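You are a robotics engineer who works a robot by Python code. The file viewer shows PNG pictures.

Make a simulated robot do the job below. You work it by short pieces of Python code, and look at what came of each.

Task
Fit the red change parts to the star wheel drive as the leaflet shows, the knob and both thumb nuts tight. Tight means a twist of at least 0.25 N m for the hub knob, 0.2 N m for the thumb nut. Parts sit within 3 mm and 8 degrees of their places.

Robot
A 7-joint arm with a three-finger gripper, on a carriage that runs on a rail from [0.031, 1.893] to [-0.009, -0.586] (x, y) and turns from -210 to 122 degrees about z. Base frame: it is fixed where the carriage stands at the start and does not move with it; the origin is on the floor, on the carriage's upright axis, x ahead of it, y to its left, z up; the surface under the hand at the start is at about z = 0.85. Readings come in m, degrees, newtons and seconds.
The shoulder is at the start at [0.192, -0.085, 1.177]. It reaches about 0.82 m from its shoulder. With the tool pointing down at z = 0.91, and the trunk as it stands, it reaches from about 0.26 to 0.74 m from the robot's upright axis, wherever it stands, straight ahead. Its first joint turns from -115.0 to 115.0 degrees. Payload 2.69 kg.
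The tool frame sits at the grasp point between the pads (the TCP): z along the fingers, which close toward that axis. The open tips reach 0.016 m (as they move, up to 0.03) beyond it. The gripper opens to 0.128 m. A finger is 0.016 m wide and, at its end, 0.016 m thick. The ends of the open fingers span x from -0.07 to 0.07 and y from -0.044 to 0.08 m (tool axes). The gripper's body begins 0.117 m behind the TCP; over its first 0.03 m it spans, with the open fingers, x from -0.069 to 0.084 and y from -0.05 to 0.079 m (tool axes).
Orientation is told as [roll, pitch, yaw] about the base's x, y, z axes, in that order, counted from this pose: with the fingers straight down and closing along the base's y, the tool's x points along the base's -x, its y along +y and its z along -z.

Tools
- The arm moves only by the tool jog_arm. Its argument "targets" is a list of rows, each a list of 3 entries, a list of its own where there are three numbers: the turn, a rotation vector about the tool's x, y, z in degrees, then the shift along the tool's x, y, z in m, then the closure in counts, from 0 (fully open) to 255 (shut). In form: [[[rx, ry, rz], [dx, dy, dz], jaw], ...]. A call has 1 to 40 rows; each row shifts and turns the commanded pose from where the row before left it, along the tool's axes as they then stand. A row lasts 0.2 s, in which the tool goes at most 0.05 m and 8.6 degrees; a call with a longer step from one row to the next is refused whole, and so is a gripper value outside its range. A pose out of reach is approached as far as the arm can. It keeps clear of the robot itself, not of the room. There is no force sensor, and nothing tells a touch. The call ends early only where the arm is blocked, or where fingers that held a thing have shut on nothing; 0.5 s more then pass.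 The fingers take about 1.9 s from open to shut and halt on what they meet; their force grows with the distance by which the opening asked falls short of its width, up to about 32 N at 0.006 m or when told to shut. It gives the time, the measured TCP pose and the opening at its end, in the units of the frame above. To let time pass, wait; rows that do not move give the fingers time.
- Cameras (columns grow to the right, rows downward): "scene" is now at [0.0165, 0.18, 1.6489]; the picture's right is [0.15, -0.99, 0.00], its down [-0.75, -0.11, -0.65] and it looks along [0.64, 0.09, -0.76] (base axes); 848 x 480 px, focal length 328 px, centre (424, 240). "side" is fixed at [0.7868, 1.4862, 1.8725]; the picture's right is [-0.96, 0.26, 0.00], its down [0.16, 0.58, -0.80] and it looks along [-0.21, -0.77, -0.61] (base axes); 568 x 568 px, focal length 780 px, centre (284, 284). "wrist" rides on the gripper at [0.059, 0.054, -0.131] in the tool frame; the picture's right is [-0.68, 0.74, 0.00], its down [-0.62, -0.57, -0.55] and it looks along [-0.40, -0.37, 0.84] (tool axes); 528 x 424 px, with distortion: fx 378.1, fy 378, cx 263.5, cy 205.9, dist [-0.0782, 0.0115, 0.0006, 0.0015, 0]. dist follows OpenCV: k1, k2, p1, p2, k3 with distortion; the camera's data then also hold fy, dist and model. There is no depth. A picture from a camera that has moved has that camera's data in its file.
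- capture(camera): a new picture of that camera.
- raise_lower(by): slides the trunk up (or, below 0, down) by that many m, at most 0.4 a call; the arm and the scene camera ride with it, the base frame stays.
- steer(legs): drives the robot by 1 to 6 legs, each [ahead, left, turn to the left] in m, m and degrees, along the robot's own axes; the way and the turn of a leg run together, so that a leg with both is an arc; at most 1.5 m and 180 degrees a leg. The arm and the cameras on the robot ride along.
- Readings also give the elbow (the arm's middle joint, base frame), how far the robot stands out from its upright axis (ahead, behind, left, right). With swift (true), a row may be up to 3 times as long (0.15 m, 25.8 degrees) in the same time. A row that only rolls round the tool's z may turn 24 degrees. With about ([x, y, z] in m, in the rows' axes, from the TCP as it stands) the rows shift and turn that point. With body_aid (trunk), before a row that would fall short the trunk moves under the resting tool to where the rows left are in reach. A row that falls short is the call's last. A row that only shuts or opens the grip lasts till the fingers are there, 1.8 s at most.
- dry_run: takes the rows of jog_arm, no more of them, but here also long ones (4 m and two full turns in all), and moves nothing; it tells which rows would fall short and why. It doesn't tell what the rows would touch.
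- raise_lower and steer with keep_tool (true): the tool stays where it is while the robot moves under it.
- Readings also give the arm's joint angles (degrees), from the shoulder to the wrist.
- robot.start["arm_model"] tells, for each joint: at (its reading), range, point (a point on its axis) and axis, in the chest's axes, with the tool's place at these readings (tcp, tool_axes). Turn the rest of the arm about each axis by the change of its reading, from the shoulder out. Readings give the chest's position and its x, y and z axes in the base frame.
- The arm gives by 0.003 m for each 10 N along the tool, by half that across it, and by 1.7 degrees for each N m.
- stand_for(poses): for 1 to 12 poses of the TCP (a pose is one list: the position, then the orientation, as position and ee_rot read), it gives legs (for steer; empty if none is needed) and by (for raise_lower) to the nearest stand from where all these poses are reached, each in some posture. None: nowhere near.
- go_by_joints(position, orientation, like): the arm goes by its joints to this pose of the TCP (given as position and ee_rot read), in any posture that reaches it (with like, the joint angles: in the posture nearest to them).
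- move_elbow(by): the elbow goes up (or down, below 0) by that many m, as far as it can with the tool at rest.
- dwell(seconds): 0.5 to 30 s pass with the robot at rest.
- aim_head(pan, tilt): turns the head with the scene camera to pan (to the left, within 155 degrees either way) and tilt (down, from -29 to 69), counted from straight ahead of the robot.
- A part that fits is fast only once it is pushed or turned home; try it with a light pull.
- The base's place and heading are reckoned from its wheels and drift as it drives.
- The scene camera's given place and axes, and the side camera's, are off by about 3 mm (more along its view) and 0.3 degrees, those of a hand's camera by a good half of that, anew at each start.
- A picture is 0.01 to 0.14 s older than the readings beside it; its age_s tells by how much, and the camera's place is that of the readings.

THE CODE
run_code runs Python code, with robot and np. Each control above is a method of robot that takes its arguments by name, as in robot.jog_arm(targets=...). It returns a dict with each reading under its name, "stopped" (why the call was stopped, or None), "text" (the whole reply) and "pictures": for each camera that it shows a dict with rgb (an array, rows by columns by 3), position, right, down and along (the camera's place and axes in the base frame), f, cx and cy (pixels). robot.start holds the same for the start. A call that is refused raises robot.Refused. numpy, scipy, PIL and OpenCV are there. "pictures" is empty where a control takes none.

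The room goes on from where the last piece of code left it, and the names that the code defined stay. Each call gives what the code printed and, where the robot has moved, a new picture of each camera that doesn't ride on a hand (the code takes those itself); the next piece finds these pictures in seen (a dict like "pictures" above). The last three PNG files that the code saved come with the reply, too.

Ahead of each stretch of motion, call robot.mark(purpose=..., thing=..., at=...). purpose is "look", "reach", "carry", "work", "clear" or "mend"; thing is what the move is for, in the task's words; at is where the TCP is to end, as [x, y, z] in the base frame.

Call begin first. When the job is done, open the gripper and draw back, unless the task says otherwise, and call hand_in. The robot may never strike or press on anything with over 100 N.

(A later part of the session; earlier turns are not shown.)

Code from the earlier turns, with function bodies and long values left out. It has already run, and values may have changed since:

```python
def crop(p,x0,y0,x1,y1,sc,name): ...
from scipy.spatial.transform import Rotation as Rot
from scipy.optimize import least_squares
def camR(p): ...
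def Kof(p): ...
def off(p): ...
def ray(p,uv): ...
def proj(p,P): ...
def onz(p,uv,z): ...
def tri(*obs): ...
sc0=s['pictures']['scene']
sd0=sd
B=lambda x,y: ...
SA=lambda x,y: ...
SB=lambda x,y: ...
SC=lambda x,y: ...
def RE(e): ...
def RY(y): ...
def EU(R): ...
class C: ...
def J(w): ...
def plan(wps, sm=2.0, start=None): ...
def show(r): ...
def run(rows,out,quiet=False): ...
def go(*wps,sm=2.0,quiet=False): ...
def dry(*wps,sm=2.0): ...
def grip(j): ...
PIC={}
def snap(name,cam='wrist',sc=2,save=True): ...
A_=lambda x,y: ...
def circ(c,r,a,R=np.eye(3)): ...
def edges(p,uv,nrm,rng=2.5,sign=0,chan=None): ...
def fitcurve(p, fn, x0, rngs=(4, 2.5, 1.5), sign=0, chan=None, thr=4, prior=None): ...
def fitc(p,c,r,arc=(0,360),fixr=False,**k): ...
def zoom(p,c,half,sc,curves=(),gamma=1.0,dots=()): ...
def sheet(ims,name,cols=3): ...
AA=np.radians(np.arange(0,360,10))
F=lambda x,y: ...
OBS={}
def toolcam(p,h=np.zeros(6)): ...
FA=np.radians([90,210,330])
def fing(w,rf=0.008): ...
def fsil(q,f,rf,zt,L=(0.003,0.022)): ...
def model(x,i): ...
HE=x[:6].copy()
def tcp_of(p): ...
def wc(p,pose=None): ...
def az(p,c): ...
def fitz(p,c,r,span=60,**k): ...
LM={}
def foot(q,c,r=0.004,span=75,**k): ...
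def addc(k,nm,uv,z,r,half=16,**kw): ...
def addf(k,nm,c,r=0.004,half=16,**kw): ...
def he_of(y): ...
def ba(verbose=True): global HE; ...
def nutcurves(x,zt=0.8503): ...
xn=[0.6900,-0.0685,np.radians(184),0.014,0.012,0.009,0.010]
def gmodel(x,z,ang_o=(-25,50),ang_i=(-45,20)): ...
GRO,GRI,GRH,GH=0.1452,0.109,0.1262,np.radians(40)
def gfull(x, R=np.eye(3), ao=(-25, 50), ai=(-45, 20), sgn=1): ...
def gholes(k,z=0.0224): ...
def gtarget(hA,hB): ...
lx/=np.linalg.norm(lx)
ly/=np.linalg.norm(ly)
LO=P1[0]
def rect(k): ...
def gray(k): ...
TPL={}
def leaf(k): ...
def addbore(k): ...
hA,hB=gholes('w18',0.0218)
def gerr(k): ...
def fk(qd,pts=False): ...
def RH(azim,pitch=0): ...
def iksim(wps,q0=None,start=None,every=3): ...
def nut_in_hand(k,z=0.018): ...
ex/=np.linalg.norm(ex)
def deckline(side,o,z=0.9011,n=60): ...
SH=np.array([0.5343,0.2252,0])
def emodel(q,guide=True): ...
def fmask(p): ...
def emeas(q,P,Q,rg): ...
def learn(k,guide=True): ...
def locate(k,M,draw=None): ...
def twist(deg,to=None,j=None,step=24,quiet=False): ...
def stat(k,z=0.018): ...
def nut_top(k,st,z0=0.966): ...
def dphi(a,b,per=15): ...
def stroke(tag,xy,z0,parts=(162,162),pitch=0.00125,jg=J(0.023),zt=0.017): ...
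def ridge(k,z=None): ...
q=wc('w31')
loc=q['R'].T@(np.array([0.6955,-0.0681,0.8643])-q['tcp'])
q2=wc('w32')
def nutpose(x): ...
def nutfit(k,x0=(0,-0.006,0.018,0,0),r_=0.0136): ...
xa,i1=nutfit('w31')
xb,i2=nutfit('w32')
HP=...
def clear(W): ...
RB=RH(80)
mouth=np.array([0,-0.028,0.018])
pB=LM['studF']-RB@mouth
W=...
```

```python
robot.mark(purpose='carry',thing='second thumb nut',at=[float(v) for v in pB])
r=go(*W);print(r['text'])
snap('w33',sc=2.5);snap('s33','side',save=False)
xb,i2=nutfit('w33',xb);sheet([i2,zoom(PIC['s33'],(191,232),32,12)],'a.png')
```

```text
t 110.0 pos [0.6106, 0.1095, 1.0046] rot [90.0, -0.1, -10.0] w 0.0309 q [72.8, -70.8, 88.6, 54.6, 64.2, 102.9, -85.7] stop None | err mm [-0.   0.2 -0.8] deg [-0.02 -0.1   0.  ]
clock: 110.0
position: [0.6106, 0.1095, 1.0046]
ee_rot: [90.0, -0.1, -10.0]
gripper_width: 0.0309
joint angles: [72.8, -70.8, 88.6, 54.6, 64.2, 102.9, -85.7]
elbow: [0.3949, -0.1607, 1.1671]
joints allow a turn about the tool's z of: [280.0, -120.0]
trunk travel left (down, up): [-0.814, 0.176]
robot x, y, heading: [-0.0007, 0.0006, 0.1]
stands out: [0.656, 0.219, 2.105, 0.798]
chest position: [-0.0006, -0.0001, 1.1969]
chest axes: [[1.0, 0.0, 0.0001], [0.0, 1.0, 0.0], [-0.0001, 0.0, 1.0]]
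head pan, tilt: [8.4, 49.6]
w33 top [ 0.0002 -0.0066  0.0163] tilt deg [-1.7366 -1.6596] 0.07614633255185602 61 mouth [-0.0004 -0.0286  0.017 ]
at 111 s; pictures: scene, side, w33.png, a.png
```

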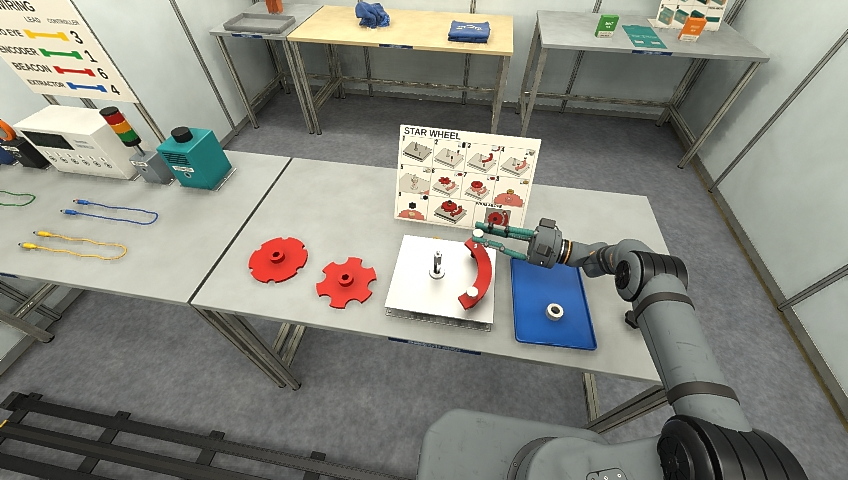

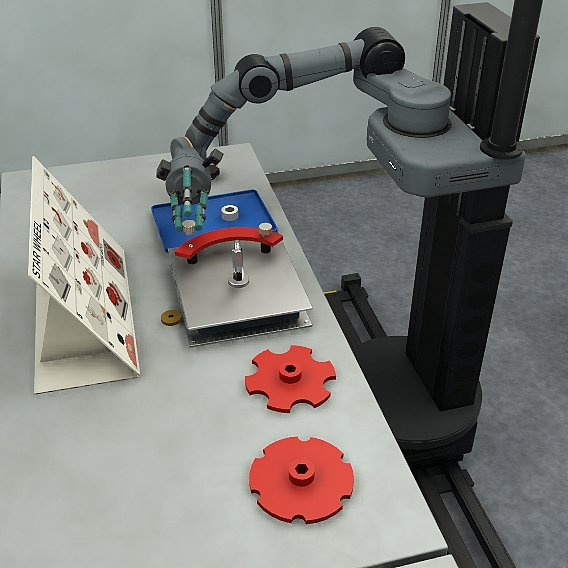

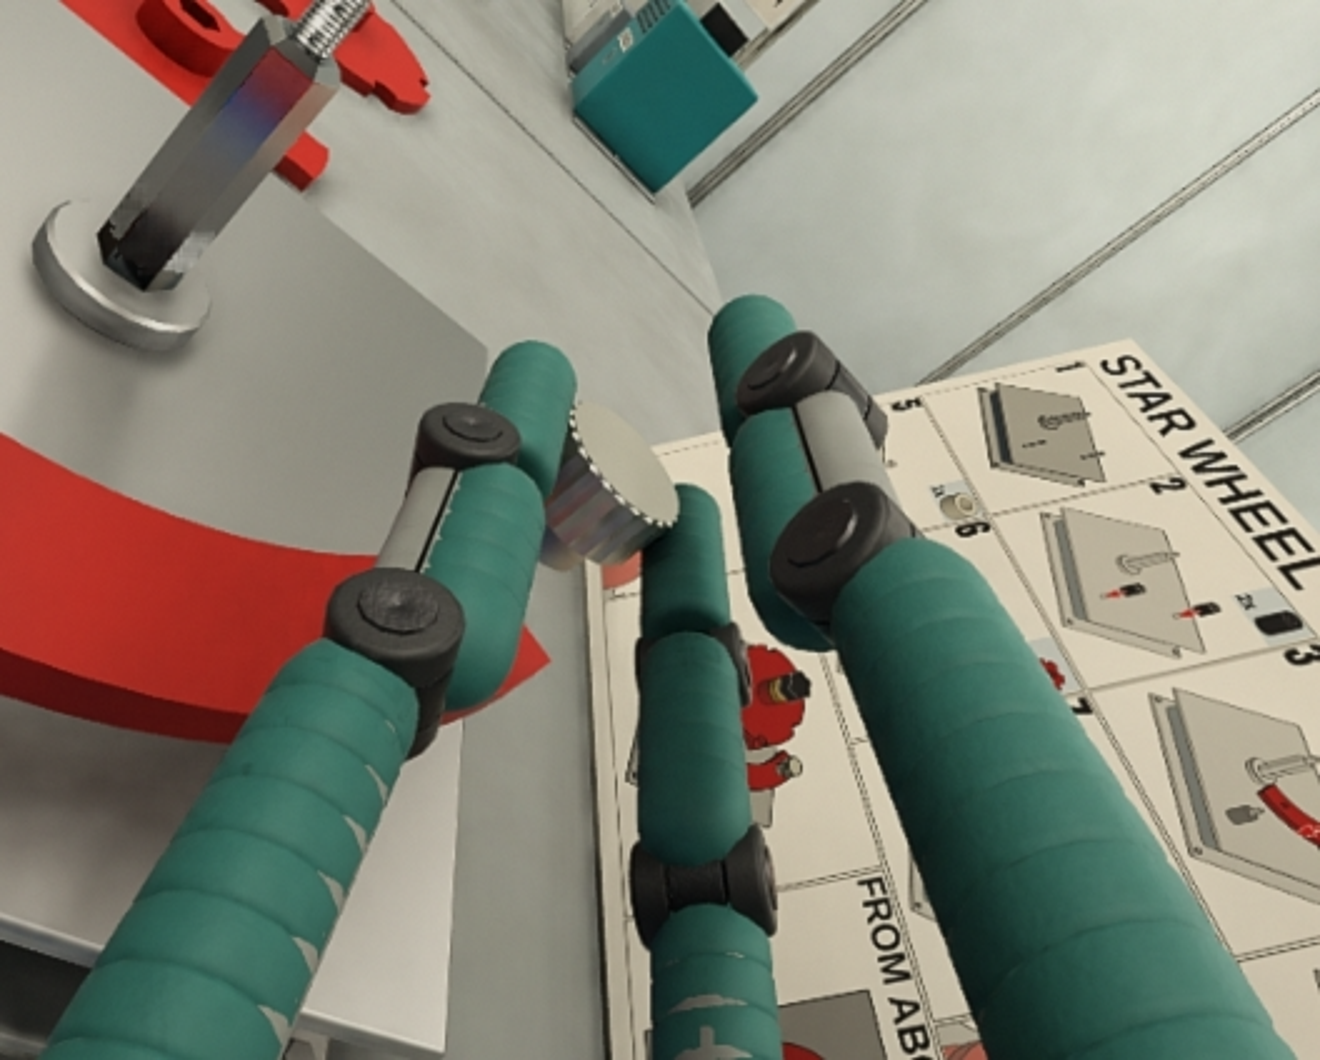

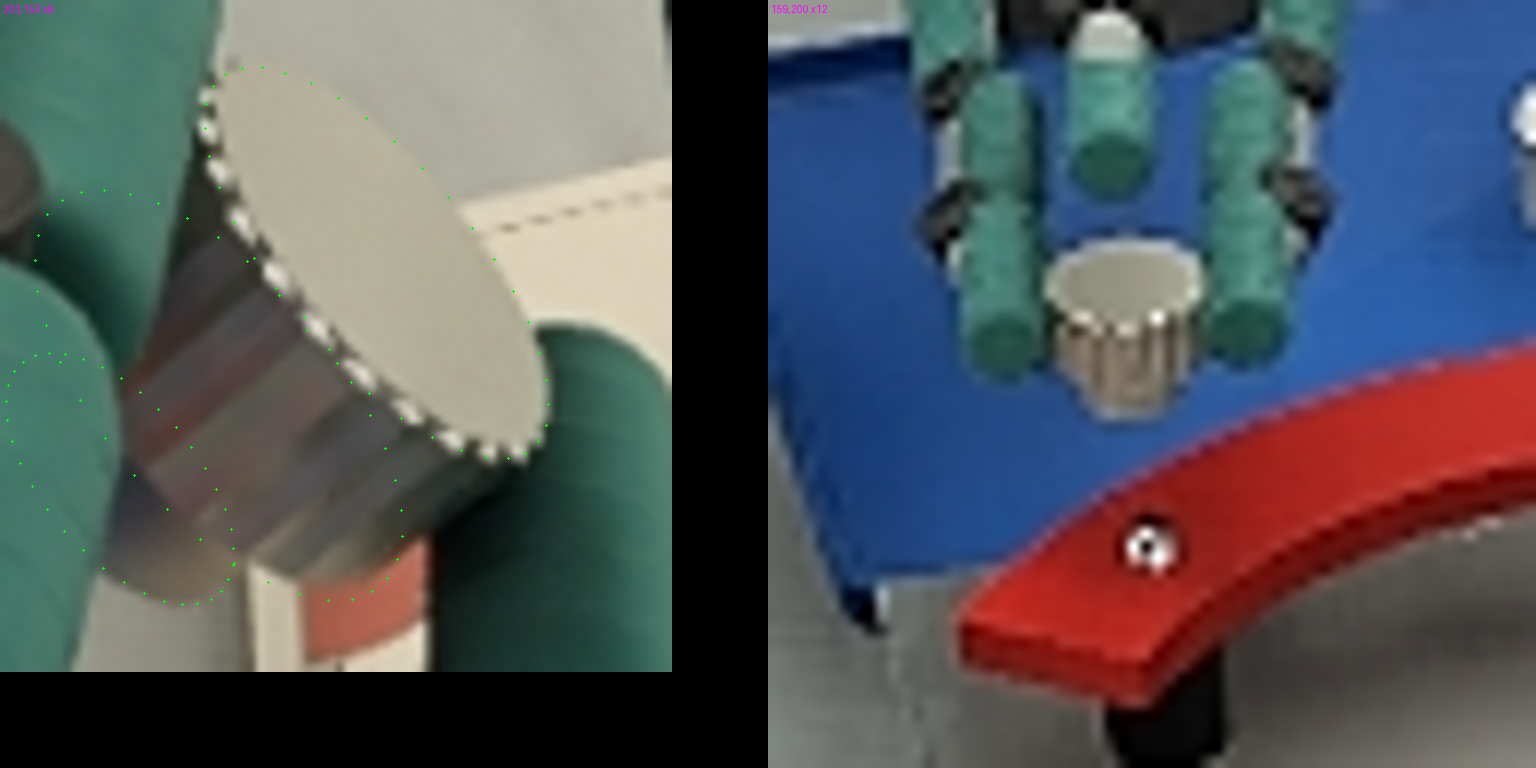

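```python
def mouth_of(x): c,R=nutpose(x);return c+0.022*R[:,2]
mouth=mouth_of(xb)
q=wc('w33');print('readings only',LM['studF']-q['tcp']-q['R']@mouth)
def hmodel(q):
    o=[]
    for k in('w11','w12','w21'):
        qq=wc(k);P,Q=deckline('F',0.1235,n=80);e,n,m=emeas(qq,P,Q,3)
        if m.sum()>3: o.append(np.median([(onz(qq,u,0.9011)-SH)@ex for u in e[m]]))
    L=[deckline('F',np.mean(o))]
    a=np.radians(az(q,SH)+np.linspace(-75,75,50));L.append((circ(SH+[0,0,0.9011],0.022,a),circ(SH+[0,0,0.9011],0.022,a+.01)))
    a=np.radians(-91+np.linspace(-30,30,50))
    for r_,z in((GRO,0.9411),(GRI,0.9411),(GRO,0.9311)): L.append((circ(SH+[0,0,z],r_,a[::3]),circ(SH+[0,0,z],r_,a[::3]+.001)))
    return np.concatenate([a for a,b in L]),np.concatenate([b for a,b in L])
MH=hmodel(q);t,R=locate('w33',MH,'a.png');print('edges',LM['studF']-t-R@mouth)
def fixcam(p,x):
    q=dict(p);Rm=Rot.from_rotvec(x[3:]).as_matrix();q['position']=np.array(p['position'])+x[:3]
    for k in('right','down','along'): q[k]=Rm@np.array(p[k])
    return q
snap('c33','scene',save=False);ims=[]
NA=np.r_[LM['studN'][:2],0.9632];top=t+R@nutpose(xb)[0]
def cpx(p,uv,z,r_):
    c,rr,u,e,n=fitc(p,onz(p,uv,z),r_,rngs=(1.5,1,1));ims.append(zoom(p,u,12,12,[circ(c,rr,AA)]));return u
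for nm,p,a,b,cpt in(('side',PIC['s33'],(265.3,227),(188.7,223.5),(230,209.5)),('scene',PIC['c33'],(473,291),(478.5,233),(555.5,310.5))):
    ua,ub=cpx(p,a,0.963,0.0138),cpx(p,b,0.998,0.0138);uc=cpx(p,cpt,0.874,0.0115)
    print(nm,'nutA res',ua-proj(p,NA)[0],'nutB res',ub-proj(p,top)[0],'collar res',uc-proj(p,[0.4824,-0.0982,0.8745])[0])
print('side spF',cpx(sd0,SA(360,650),0.88,0.0046)-proj(sd0,LM['spF'])[0],'scene spF',cpx(sc0,B(501,99),0.88,0.0046)-proj(sc0,LM['spF'])[0],'scene spN',cpx(sc0,B(540,347),0.88,0.0046)-proj(sc0,LM['spN'])[0])
q19=wc('w19')
for h,uv in((hA,(265,227)),(hB,(190,237.6))): print('side hole',cpx(PIC['s19'],uv,0.96,0.0045)-proj(sd0,q19['tcp']+q19['R']@h)[0])
sheet(ims,'b.png',4)
```

```text
readings only [-0.0004  0.0008 -0.0285]
w33 tcp [0.6101 0.1097 1.0052] vs cmd [-0.51  0.39 -0.3 ] corr [-0.7  0.1  0.6 -1.8  0.8 -1.3] res 0.16 41
edges [ 0.0003  0.0008 -0.029 ]
side nutA res [-1.6201  0.8182] nutB res [-1.9687  2.0503] collar res [-2.1109  1.1001]
scene nutA res [1.8761 1.0967] nutB res [1.3927 0.9506] collar res [0.9136 0.9935]
side spF [-1.4581  1.3651] scene spF [1.8173 0.1121] scene spN [1.5294 1.1387]
side hole [-1.7077  0.5128]
side hole [-1.4064  0.9662]
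at 113 s; pictures: a.png, b.png
```

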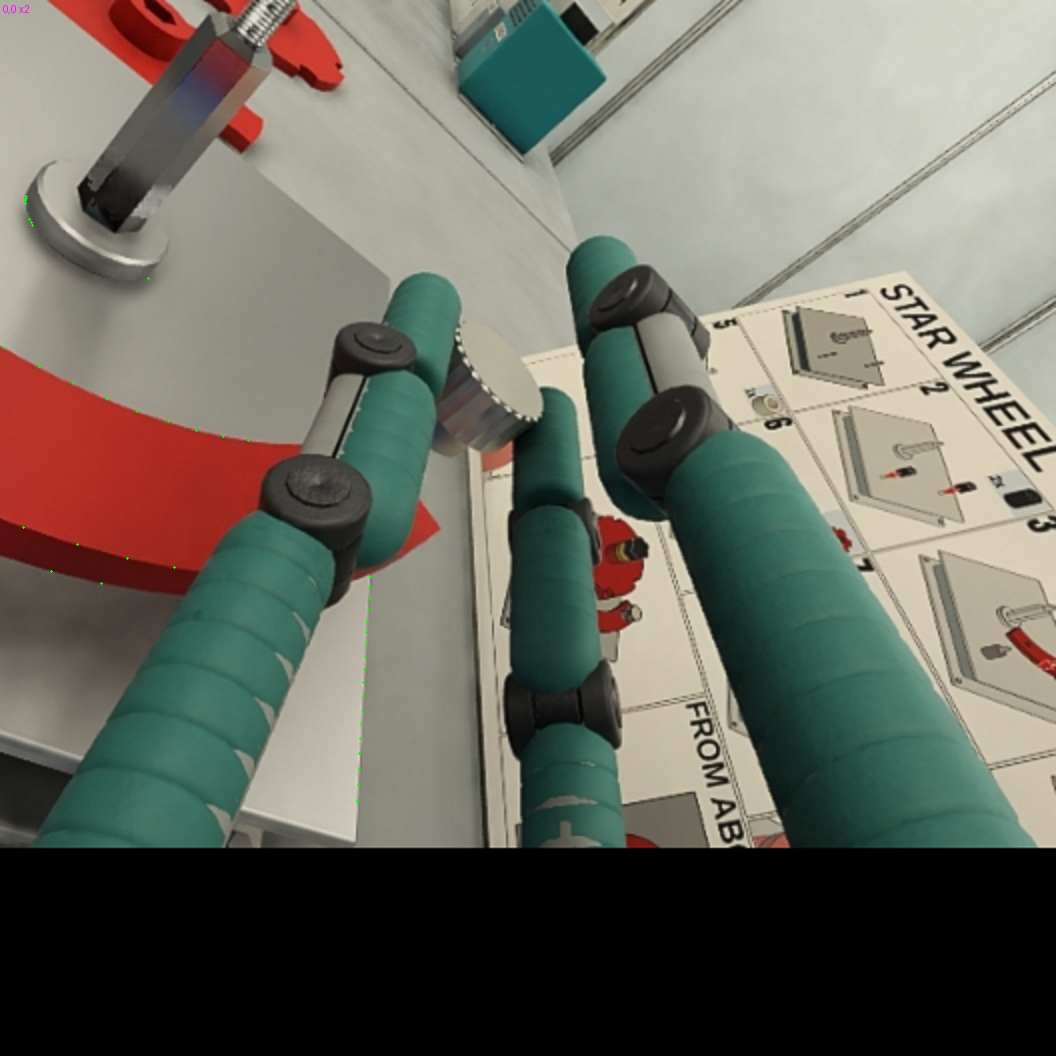

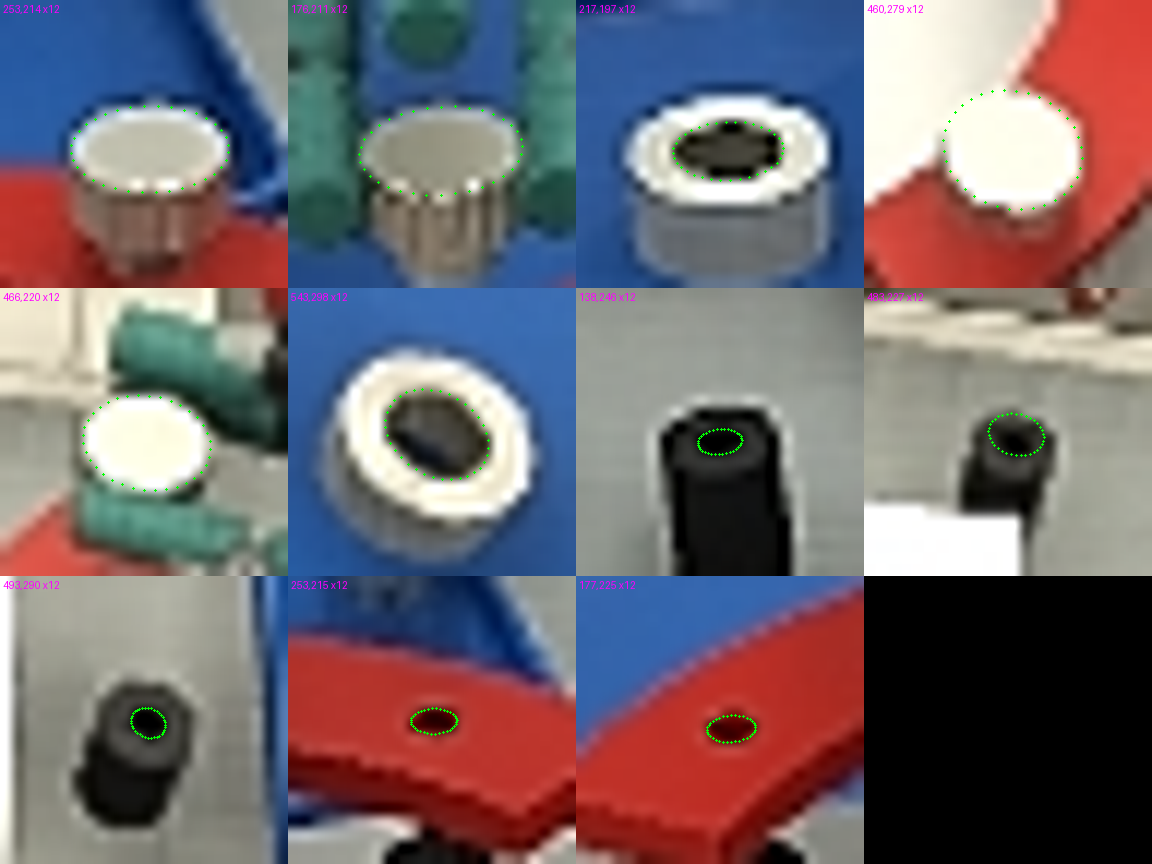

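```python
mouth=np.array([-0.0007,-0.029,0.018]);topT=np.array([-0.0003,-0.007,0.0173])
RB2=RB@Rot.from_rotvec(np.radians([1.8,0,1.0])).as_matrix()
pB=LM['studF']-RB2@mouth;print(pB)
r=go(dict(p=pB+[0,-0.0002,0.003],R=RB2,v=0.012))
def nutB_fixed(tag):
    snap('w'+tag,save=False);ps,pc=snap('s'+tag,'side',save=False),snap('c'+tag,'scene',save=False);q=wc('w'+tag);top=q['tcp']+q['R']@topT;o=[]
    for p,b in((ps,np.array([-1.48,1.05])),(pc,np.array([1.7,1.1]))): o.append((p,cpx(p,proj(p,top)[0]+b,top[2],0.0138)-b))
    X,e=tri(*o);print('fixed cams: stud-mouth',np.round((LM['studF']-X+[0,0,0.022])*1e3,1),e,'| readings',np.round((LM['studF']-q['tcp']-q['R']@mouth)*1e3,1))
    t,R=locate('w'+tag,MH);print('edges',np.round((LM['studF']-t-R@mouth)*1e3,1));nutfit('w'+tag,xb)
ims=[];nutB_fixed('34')
sheet([zoom(PIC['s34'],(191,238),24,14),zoom(PIC['c34'],(476,242),24,14)],'a.png');sheet(ims,'b.png')
```

```text
[0.6106 0.1103 0.977 ]
t 115.9 pos [0.6106, 0.1098, 0.9773] rot [88.6, 0.8, -9.8] w 0.0309 q [70.2, -67.9, 91.7, 52.8, 63.7, 101.8, -85.5] stop None | err mm [-0.  -0.3 -2.7] deg [ 0.36 -0.27  0.21]
fixed cams: stud-mouth [-0.7 -0.3 -1.6] [0.0003 0.0003] | readings [-0.5 -0.7 -1.3]
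w34 tcp [0.6103 0.1097 0.9799] vs cmd [-0.31 -0.42 -0.06] corr [ -0.7  -1.1   1.8 -11.3  -0.2 -10.6] res 0.16 59
edges [ 0.   0.8 -2.9]
w34 top [ 0.0003 -0.0065  0.0162] tilt deg [-1.9984 -1.1683] 0.07158147823701749 63 mouth [-0.0001 -0.0285  0.017 ]
at 116 s; pictures: scene, side, a.png, b.png
```

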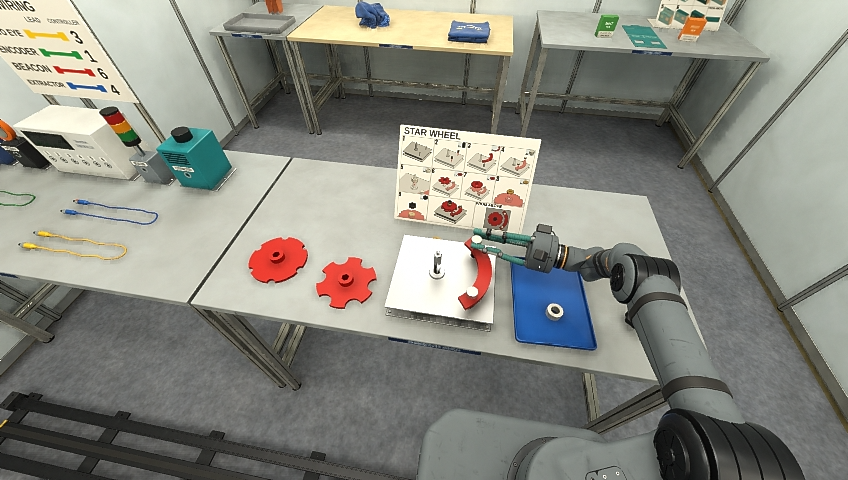

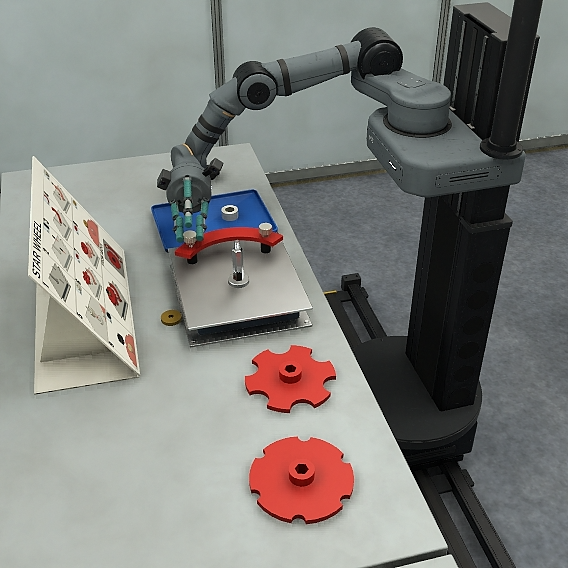

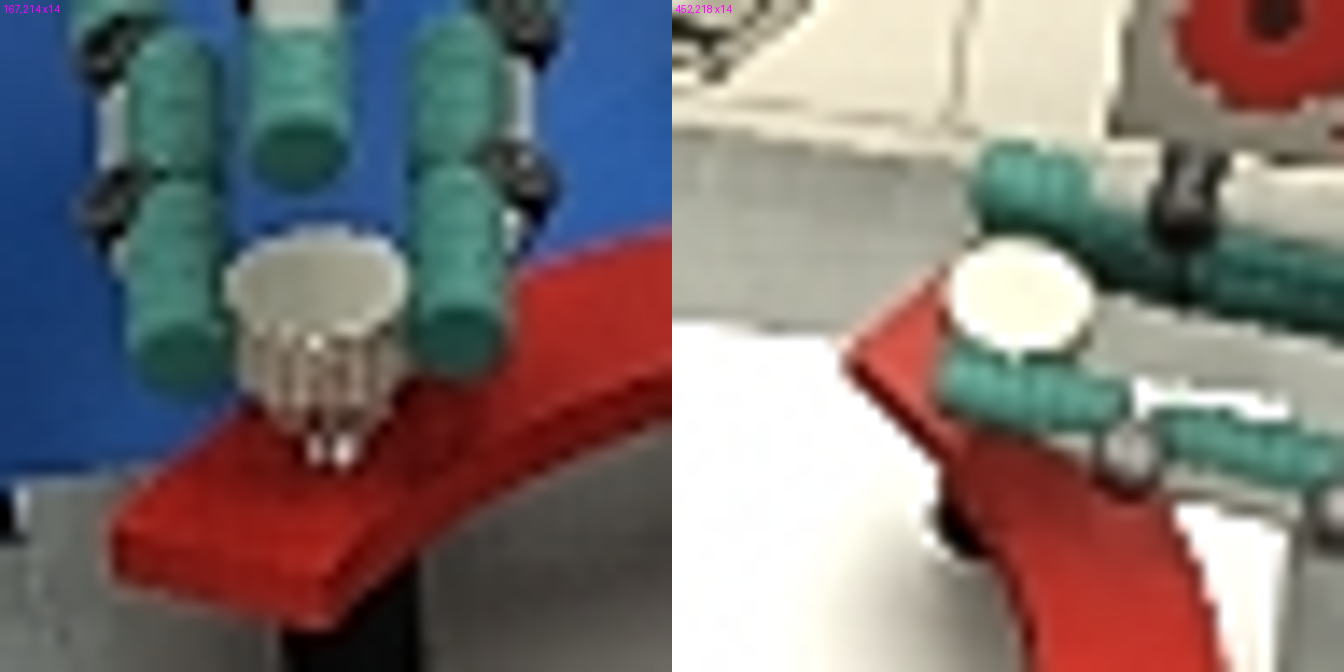

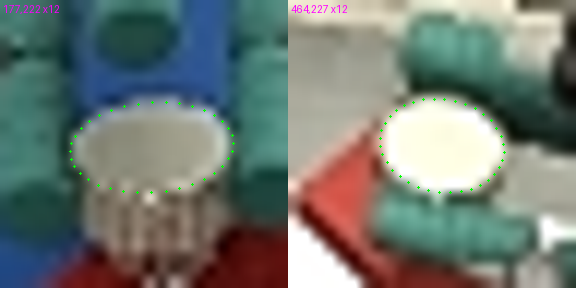

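```python
r=go(dict(p=C.p+[-0.0003,-0.0003,-0.001],v=0.002),dict(p=C.p+[-0.0003,-0.0003,-0.0045],v=0.002),sm=1)
ims=[];nutB_fixed('35')
sheet([zoom(PIC['s35'],(191,238),24,14),zoom(PIC['c35'],(476,242),24,14)],'a.png')
```

```text
t 119.0 pos [0.6098, 0.109, 0.9771] rot [88.6, 0.8, -9.7] w 0.0309 q [69.8, -67.5, 92.3, 52.4, 63.6, 102.0, -85.7] stop None | err mm [-0.5 -0.8  1.6] deg [ 0.36 -0.27  0.31]
fixed cams: stud-mouth [-0.   0.2  1.5] [0.0004 0.0004] | readings [ 0.6  0.6 -0.1]
w35 tcp [0.6098 0.1096 0.9767] vs cmd [-0.47 -0.23  1.21] corr [-0.1  0.  -0.3 11.1  1.   5.5] res 0.24 56
edges [ 0.8  0.2 -0. ]
w35 top [ 0.0004 -0.0065  0.0158] tilt deg [-3.3151 -1.2529] 0.07332508450541002 62 mouth [-0.0001 -0.0284  0.0171]
at 119 s; pictures: scene, side, a.png
```

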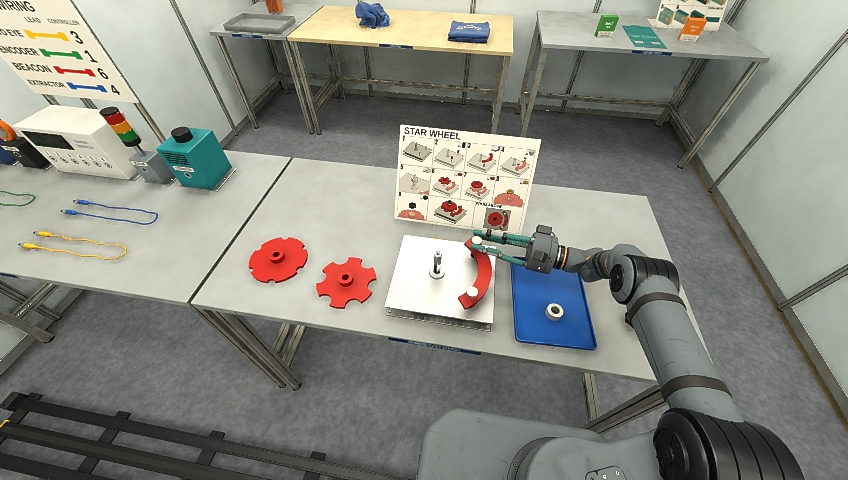

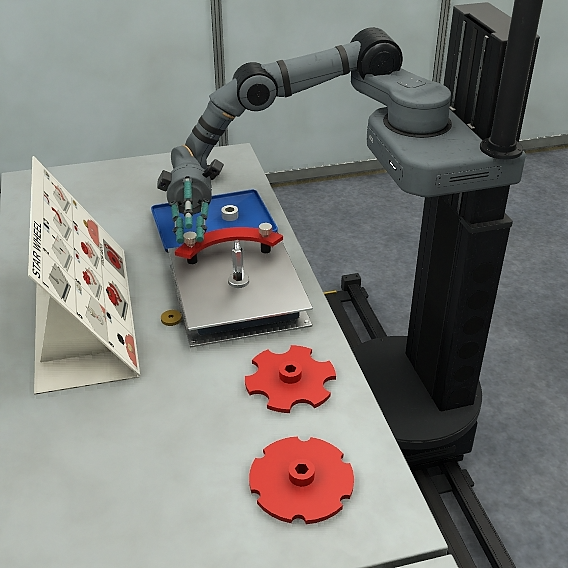

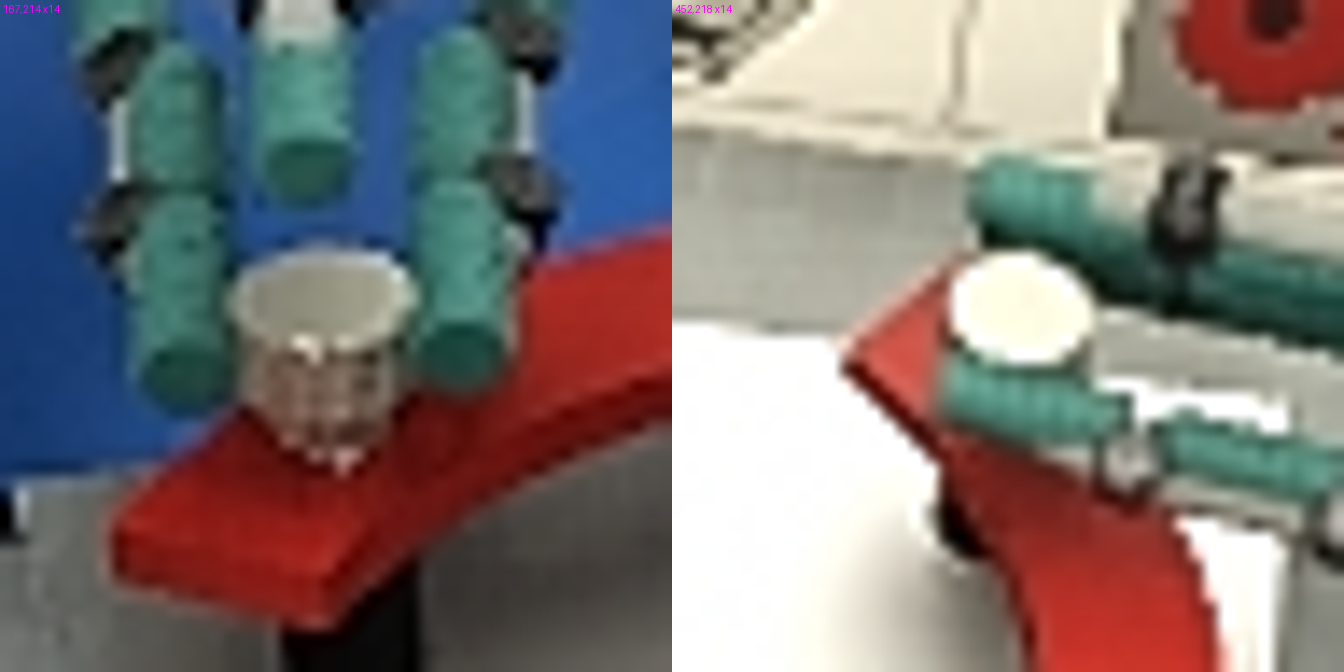

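```python
def locate2(k,M,draw=None):
    PIC[k].pop('pose',None);leaf(k);L=[(l,OBS.pop((k,l))) for l in TPL if (k,l) in OBS];LP=np.array([LM[l] for l,_ in L]);LU=np.array([u for _,u in L])
    t0,R0_=tcp_of(PIC[k]);x=np.zeros(6);ps=lambda x:(t0+x[:3],Rot.from_rotvec(x[3:]).as_matrix()@R0_)
    for rg in(4,3,2):
        e,n,m=emeas(wc(k,ps(x)),*M,rg)
        def f(y):
            q=wc(k,ps(y));a=((proj(q,M[0])-e)*n).sum(1)[m];return np.r_[np.sign(a)*np.sqrt(2*(np.sqrt(1+(a/0.4)**2)-1))*0.35,((proj(q,LP)-LU)/0.4).ravel() if L else [],y[:3]/0.0007,y[3:]/0.0013]
        res=least_squares(f,x,x_scale=1e-3);x=res.x
    PIC[k]['pose']=ps(x);print(k,'tcp',ps(x)[0],'vs cmd',np.round((ps(x)[0]-PIC[k]['cmd'][0])*1e3,2),'corr',np.round(x*1e3,1),'n',m.sum(),len(L),'cost',round(res.cost,1))
    if draw: zoom(wc(k),(264,264),264,2.5,[M[0][m]]).save(draw)
    return ps(x)
a=np.radians(-91+np.linspace(-5,52,60));MH2=[np.concatenate([circ(SH+[0,0,z],r_,a+da) for r_,z in((GRO,0.9411),(GRI,0.9411))]+[MH[i][:60]]) for i,da in enumerate((0,.001))]
for k in('w33','w34','w35'):
    t,R=locate2(k,MH2,'a.png');print('  stud-mouth',np.round((LM['studF']-t-R@mouth)*1e3,1),'top',t+R@topT,'fk',fk(PIC[k]['read']['joint angles'])[0]-PIC[k]['cmd'][0])
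```

```text
w33 tcp [0.6104 0.1097 1.0051] vs cmd [-0.28  0.3  -0.32] corr [-0.5 -0.   0.6  0.1  1.5 -1.5] n 79 3 cost 4.0
  stud-mouth [ -0.4  -0.1 -28.7] top [0.6137 0.1266 0.9981] fk [-0.0007  0.0009 -0.003 ]
w34 tcp [0.6112 0.1106 0.9793] vs cmd [ 0.55  0.48 -0.68] corr [ 0.2 -0.2  1.2 -0.1  1.1 -1.2] n 92 1 cost 5.2
  stud-mouth [-0.6 -0.5 -2.4] top [0.6143 0.1274 0.9719] fk [ 0.      0.0002 -0.0038]
w35 tcp [0.6102 0.1095 0.9765] vs cmd [-0.09 -0.25  1.04] corr [ 0.2  0.  -0.5 -0.1  1.4 -1.2] n 91 1 cost 4.1
  stud-mouth [0.3 0.6 0.3] top [0.6133 0.1264 0.9691] fk [-0.0002  0.001  -0.0024]
at 119 s; pictures: a.png
```

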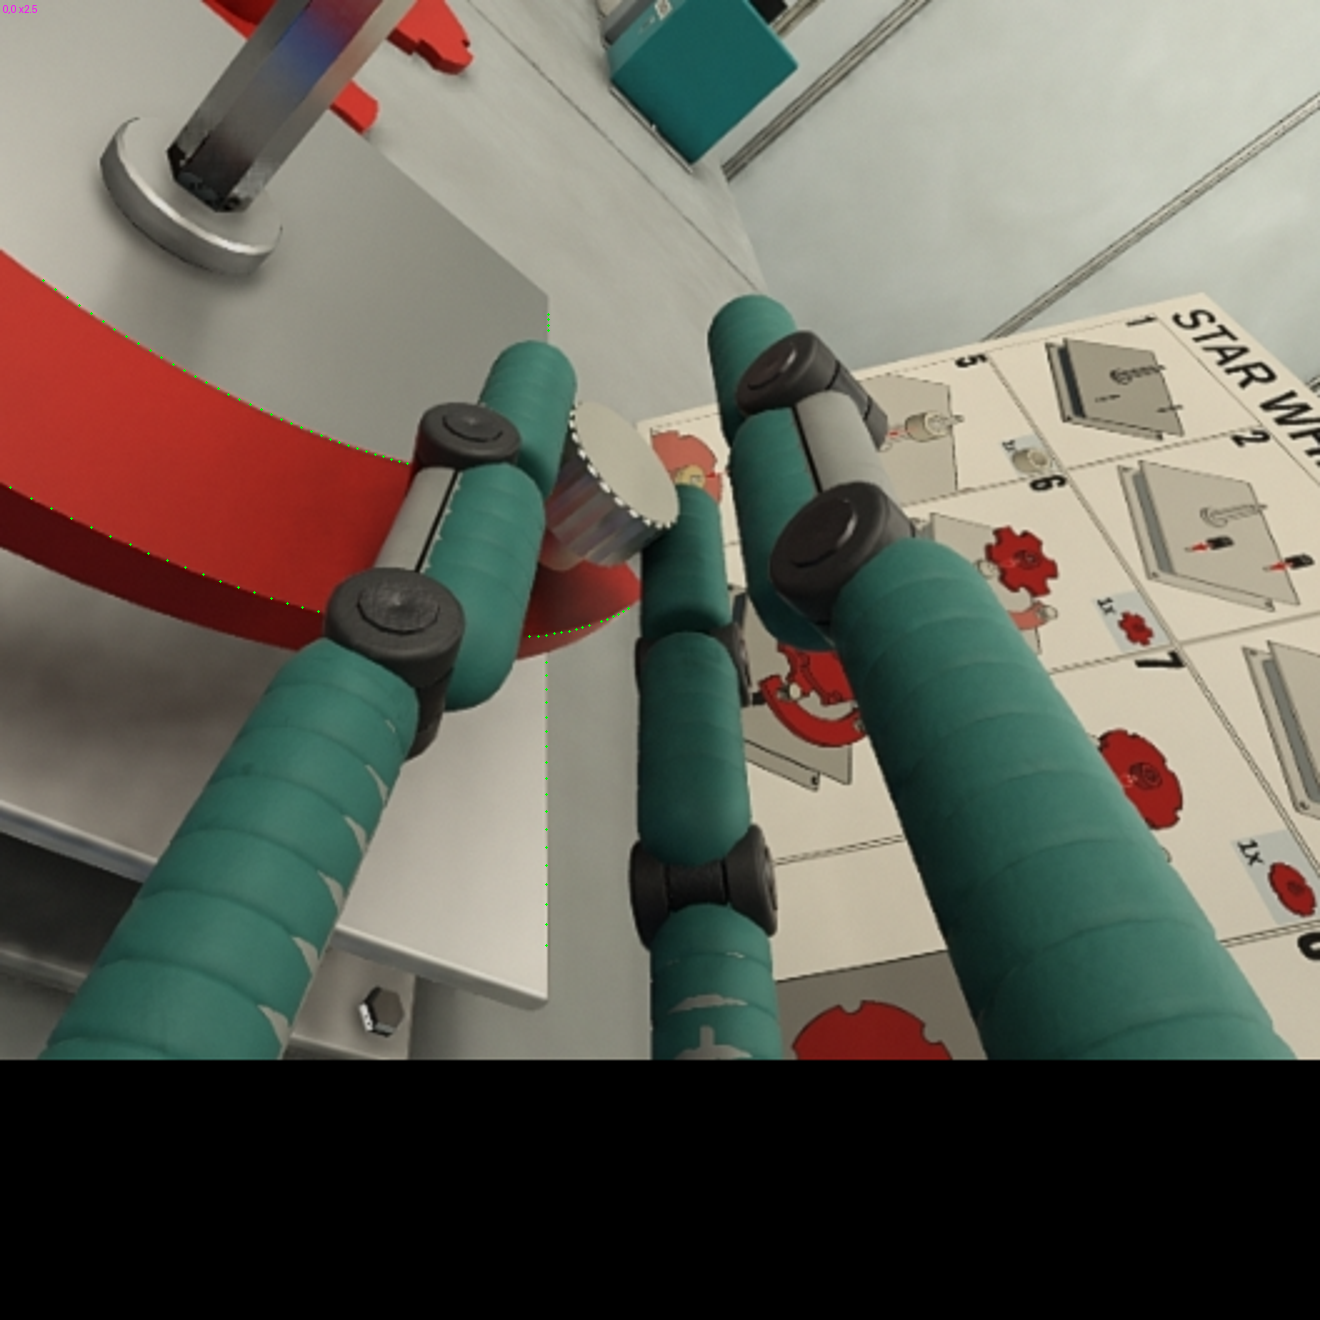

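```python
ur=np.array([np.cos(FA[2]),np.sin(FA[2]),0]);ut=np.array([0.5,0.866,0])
for nm,obs in(('knuckle1',[('w1',0.0505,0,F(407,405)),('w2',0.0365,0,F(456,417)),('w4',0.021,-0.001,F(509,435)),('w15',0.077,-0.0018,F(314,385))]),('knuckle2',[('w1',0.0505,0,F(308,578)),('w2',0.0365,0,F(374,598)),('w4',0.021,-0.001,F(448,626)),('w15',0.077,-0.0018,F(175,560))])):
    o=[]
    for k,wd,dz,uv in obs:
        q=toolcam(PIC[k],HE);q['position']=q['position']-ur*(wd/2+0.008)-[0,0,dz];o.append((q,uv))
    X,e=tri(*o);print(nm,'radial',X@ur,'half width',X@ut,'z',X[2],e)
def about(c,deg,p=None,R=None):
    Rz=Rot.from_euler('z',deg,degrees=True).as_matrix();p=C.p if p is None else p;R=C.R if R is None else R;return c+Rz@(p-c),Rz@R
c=C.p+C.R@mouth
W=[dict(p=about(c,-d_)[0]+[0.0003,0.0005,0],R=about(c,-d_)[1],w=5) for d_ in(5,10,15,20,25)]
dry(*W);iksim(W)
```

```text
knuckle1 radial 0.006572921714362208 half width 0.009449366339208275 z -0.010404771581113331 [0.0002 0.0001 0.0002 0.0001]
knuckle2 radial 0.007332062456665052 half width 0.011052962734329855 z -0.05457994329168824 [0.0004 0.0002 0.0004 0.0002]
7 rows: every row is in reach
0 [0.61  0.11  0.976] [ 72. -70.  91.  55.  66. 100. -86.]
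3 [0.606 0.112 0.976] [ 84. -86.  85.  72.  86.  93. -96.]
6 [0.604 0.113 0.976] [  90.  -96.   82.   82.  102.   93. -105.]
at 121 s; pictures: scene, side
```

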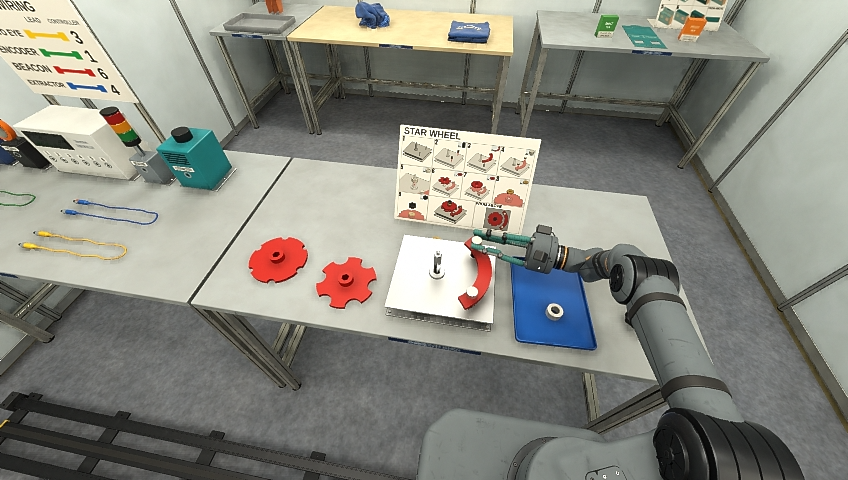

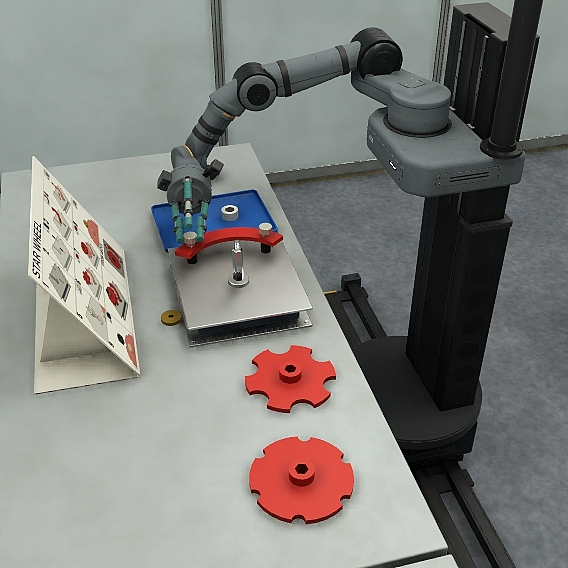

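```python
robot.mark(purpose='work',thing='second thumb nut',at=[0.607,0.112,0.9755])
W=[dict(p=about(c,-d_)[0]+[0.0003,0.0006,0],R=about(c,-d_)[1],w=3) for d_ in(4,8,12)]
r=go(*W,sm=1.5)
def nutB_fixed(tag):
    snap('w'+tag,save=False);ps,pc=snap('s'+tag,'side',save=False),snap('c'+tag,'scene',save=False);q=wc('w'+tag);top=q['tcp']+q['R']@topT;o=[]
    for p,b in((ps,np.array([-1.48,1.05])),(pc,np.array([1.7,1.1]))): o.append((p,cpx(p,proj(p,top)[0]+b,top[2],0.0138)-b))
    X,e=tri(*o);print('fixed cams: stud-mouth',np.round((LM['studF']-X+[0,0,0.022])*1e3,1),e,'| readings',np.round((LM['studF']-q['tcp']-q['R']@mouth)*1e3,1))
    t,R=locate2('w'+tag,MH2);print('edges',np.round((LM['studF']-t-R@mouth)*1e3,1));return nutfit('w'+tag,xb)
ims=[];x36,i2=nutB_fixed('36')
sheet([zoom(PIC['s36'],(191,238),24,14),i2],'a.png')
```

```text
t 122.9 pos [0.6065, 0.1106, 0.9755] rot [88.8, 0.8, -22.1] w 0.0309 q [81.6, -82.5, 87.2, 67.8, 81.9, 94.8, -94.3] stop None | err mm [-0.7 -0.8 -0. ] deg [ 0.48 -0.41 -0.09]
fixed cams: stud-mouth [-0.1  0.4  1.5] [0.0005 0.0005] | readings [-0.4  0.1  1.4]
w36 tcp [0.6072 0.1111 0.976 ] vs cmd [-0.03 -0.28  0.53] corr [-0.2  0.1  0.5 -0.1  1.1 -0.5] n 100 0 cost 4.8
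edges [-0.1 -0.   0.8]
w36 top [ 0.0006 -0.0064  0.0157] tilt deg [-3.2157 -1.3851] 0.11375368751115003 61 mouth [ 0.0001 -0.0283  0.0169]
at 123 s; pictures: scene, side, a.png
```

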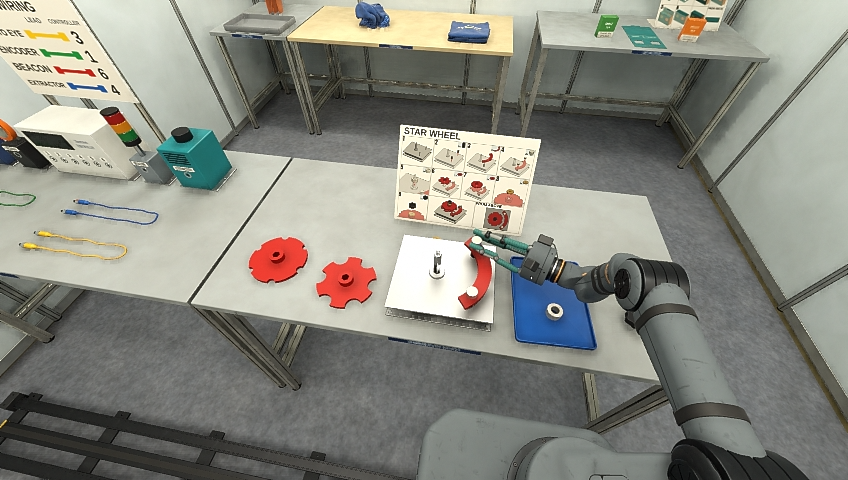

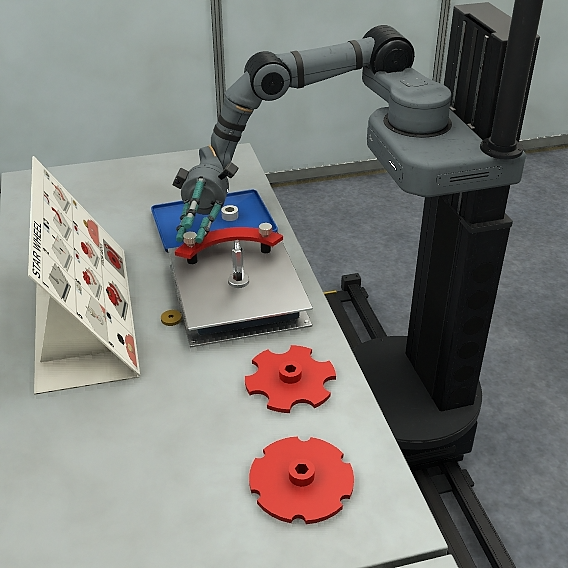

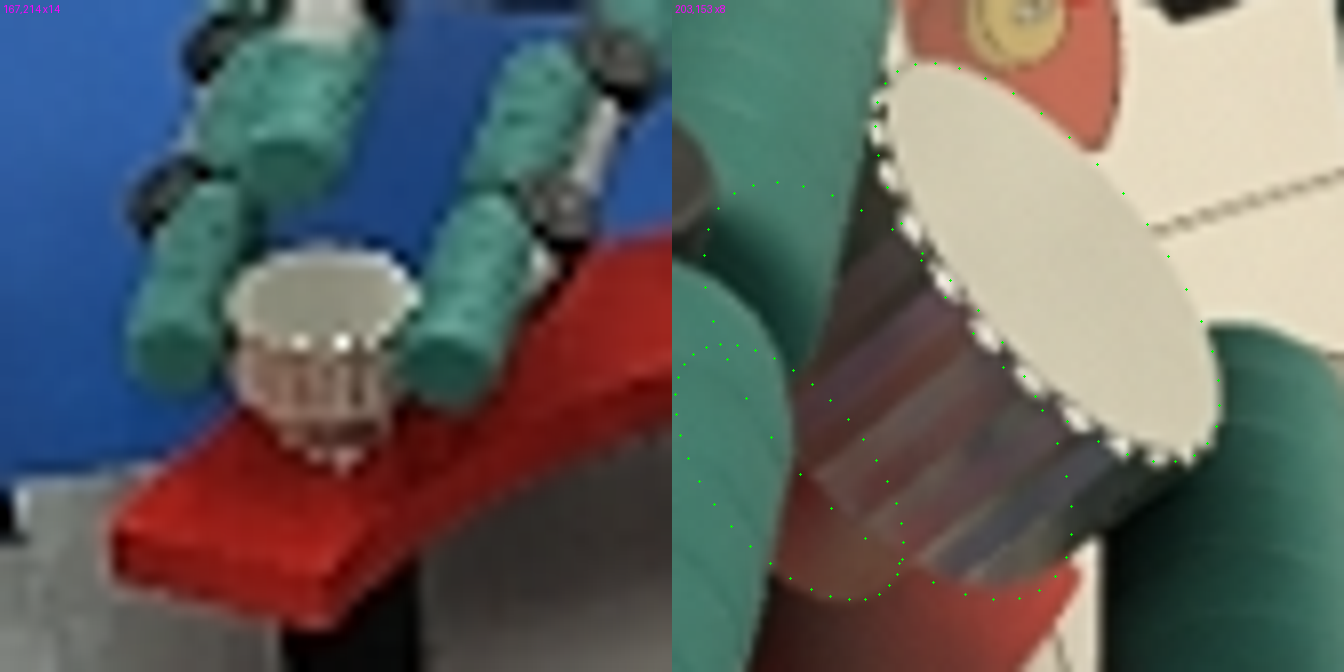

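```python
robot.mark(purpose='clear',thing='second thumb nut',at=[float(v) for v in C.p])
grip(J(0.046))
ims=[];x37,i2=nutB_fixed('37')
sheet([zoom(PIC['s37'],(191,238),24,14),i2],'a.png')
pF=np.array([0.6139,0.1269,0.983])
for mid in (30,60):
    W=[dict(p=C.p-0.01*C.R[:,2]+[0,0,0.04],v=0.025),dict(p=pF+[-0.005,-0.01,0.055],R=RY(mid),w=8.4),dict(p=pF+[0,0,0.035],R=RY(150),w=8.4,j=J(0.04))]
    dry(*W);clear(W);iksim(W)
```

```text
t 124.1 pos [0.6066, 0.1117, 0.9731] rot [88.0, 1.0, -22.0] w 0.0461 q [81.5, -82.6, 86.7, 68.3, 82.1, 94.0, -93.8] stop None | err mm [-0.6  0.3 -2.4] deg [-0.19  0.08  0.02]
fixed cams: stud-mouth [-0.2  0.2  1.6] [0.0003 0.0003] | readings [-0.1 -0.2  3.7]
w37 tcp [0.6077 0.1118 0.9748] vs cmd [ 0.47  0.42 -0.75] corr [ 0.3  0.2  1.3  0.1  0.4 -0.7] n 98 2 cost 7.1
edges [-0.4 -0.4  2.3]
w37 top [ 0.0005 -0.005   0.0153] tilt deg [-4.1353 -1.287 ] 0.08038509835598155 60 mouth [-0.     -0.0269  0.0168]
30 rows: every row is in reach
lowest [0.931 0.948 0.969 0.977 0.98  0.979 0.98  0.981 0.983 0.986 0.989 0.994 0.999 1.004 1.007 1.006 1.005 1.003 1.002 1.001 0.999 0.998 0.996 0.995 0.994 0.992
 0.991 0.989 0.988 0.988]
leaflet [0.148 0.157 0.165 0.167 0.167 0.168 0.168 0.168 0.168 0.169 0.169 0.169 0.17  0.17  0.17  0.169 0.168 0.167 0.166 0.165 0.164 0.163 0.162 0.161 0.16  0.159
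 0.159 0.158 0.157 0.157]
0 [0.607 0.11  0.982] [ 82. -83.  85.  69.  82.  94. -93.]
3 [0.604 0.104 1.018] [ 83. -83.  73.  74.  74.  85. -84.]
6 [0.605 0.107 1.024] [ 73. -76.  60.  74.  53.  70. -65.]
9 [0.607 0.111 1.029] [ 59. -69.  51.  71.  24.  66. -44.]
12 [0.608 0.115 1.035] [ 42. -63.  47.  66.  -8.  75. -31.]
15 [0.609 0.118 1.036] [ 33. -59.  47.  64. -23.  82. -39.]
18 [0.61  0.12  1.032] [ 32. -58.  47.  64. -23.  81. -64.]
21 [0.611 0.122 1.028] [ 32. -58.  48.  65. -23.  80. -88.]
24 [0.613 0.124 1.024] [  31.  -57.   48.   65.  -23.   79. -113.]
27 [0.614 0.126 1.019] [  30.  -57.   48.   65.  -22.   78. -138.]
29 [0.614 0.127 1.018] [  30.  -56.   49.   65.  -22.   78. -146.]
29 rows: every row is in reach
lowest [0.93  0.947 0.966 0.976 0.979 0.98  0.98  0.98  0.981 0.983 0.985 0.987 0.99  0.994 0.999 1.003 1.006 1.006 1.004 1.002 1.001 0.999 0.997 0.995 0.993 0.992
 0.99  0.988 0.988]
leaflet [0.148 0.157 0.165 0.168 0.168 0.169 0.169 0.17  0.17  0.17  0.17  0.171 0.171 0.17  0.17  0.17  0.17  0.169 0.168 0.166 0.165 0.164 0.163 0.161 0.16  0.159
 0.158 0.157 0.157]
0 [0.607 0.11  0.981] [ 82. -83.  85.  69.  82.  94. -93.]
3 [0.604 0.103 1.018] [ 83. -82.  76.  71.  73.  89. -87.]
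6 [0.605 0.107 1.022] [ 73. -74.  67.  65.  51.  81. -76.]
9 [0.606 0.11  1.027] [ 62. -68.  60.  60.  28.  80. -67.]
12 [0.607 0.113 1.032] [ 51. -64.  54.  57.   4.  83. -62.]
15 [0.609 0.116 1.037] [ 41. -64.  51.  56. -19.  86. -59.]
18 [0.61  0.119 1.034] [ 37. -64.  50.  58. -25.  85. -75.]
21 [0.611 0.122 1.029] [ 36. -63.  50.  59. -24.  84. -99.]
24 [0.613 0.124 1.023] [  35.  -62.   51.   59.  -24.   83. -123.]
27 [0.614 0.127 1.018] [  34.  -61.   51.   60.  -23.   82. -144.]
28 [0.614 0.127 1.018] [  34.  -61.   51.   60.  -23.   81. -146.]
at 124 s; pictures: scene, side, a.png
```

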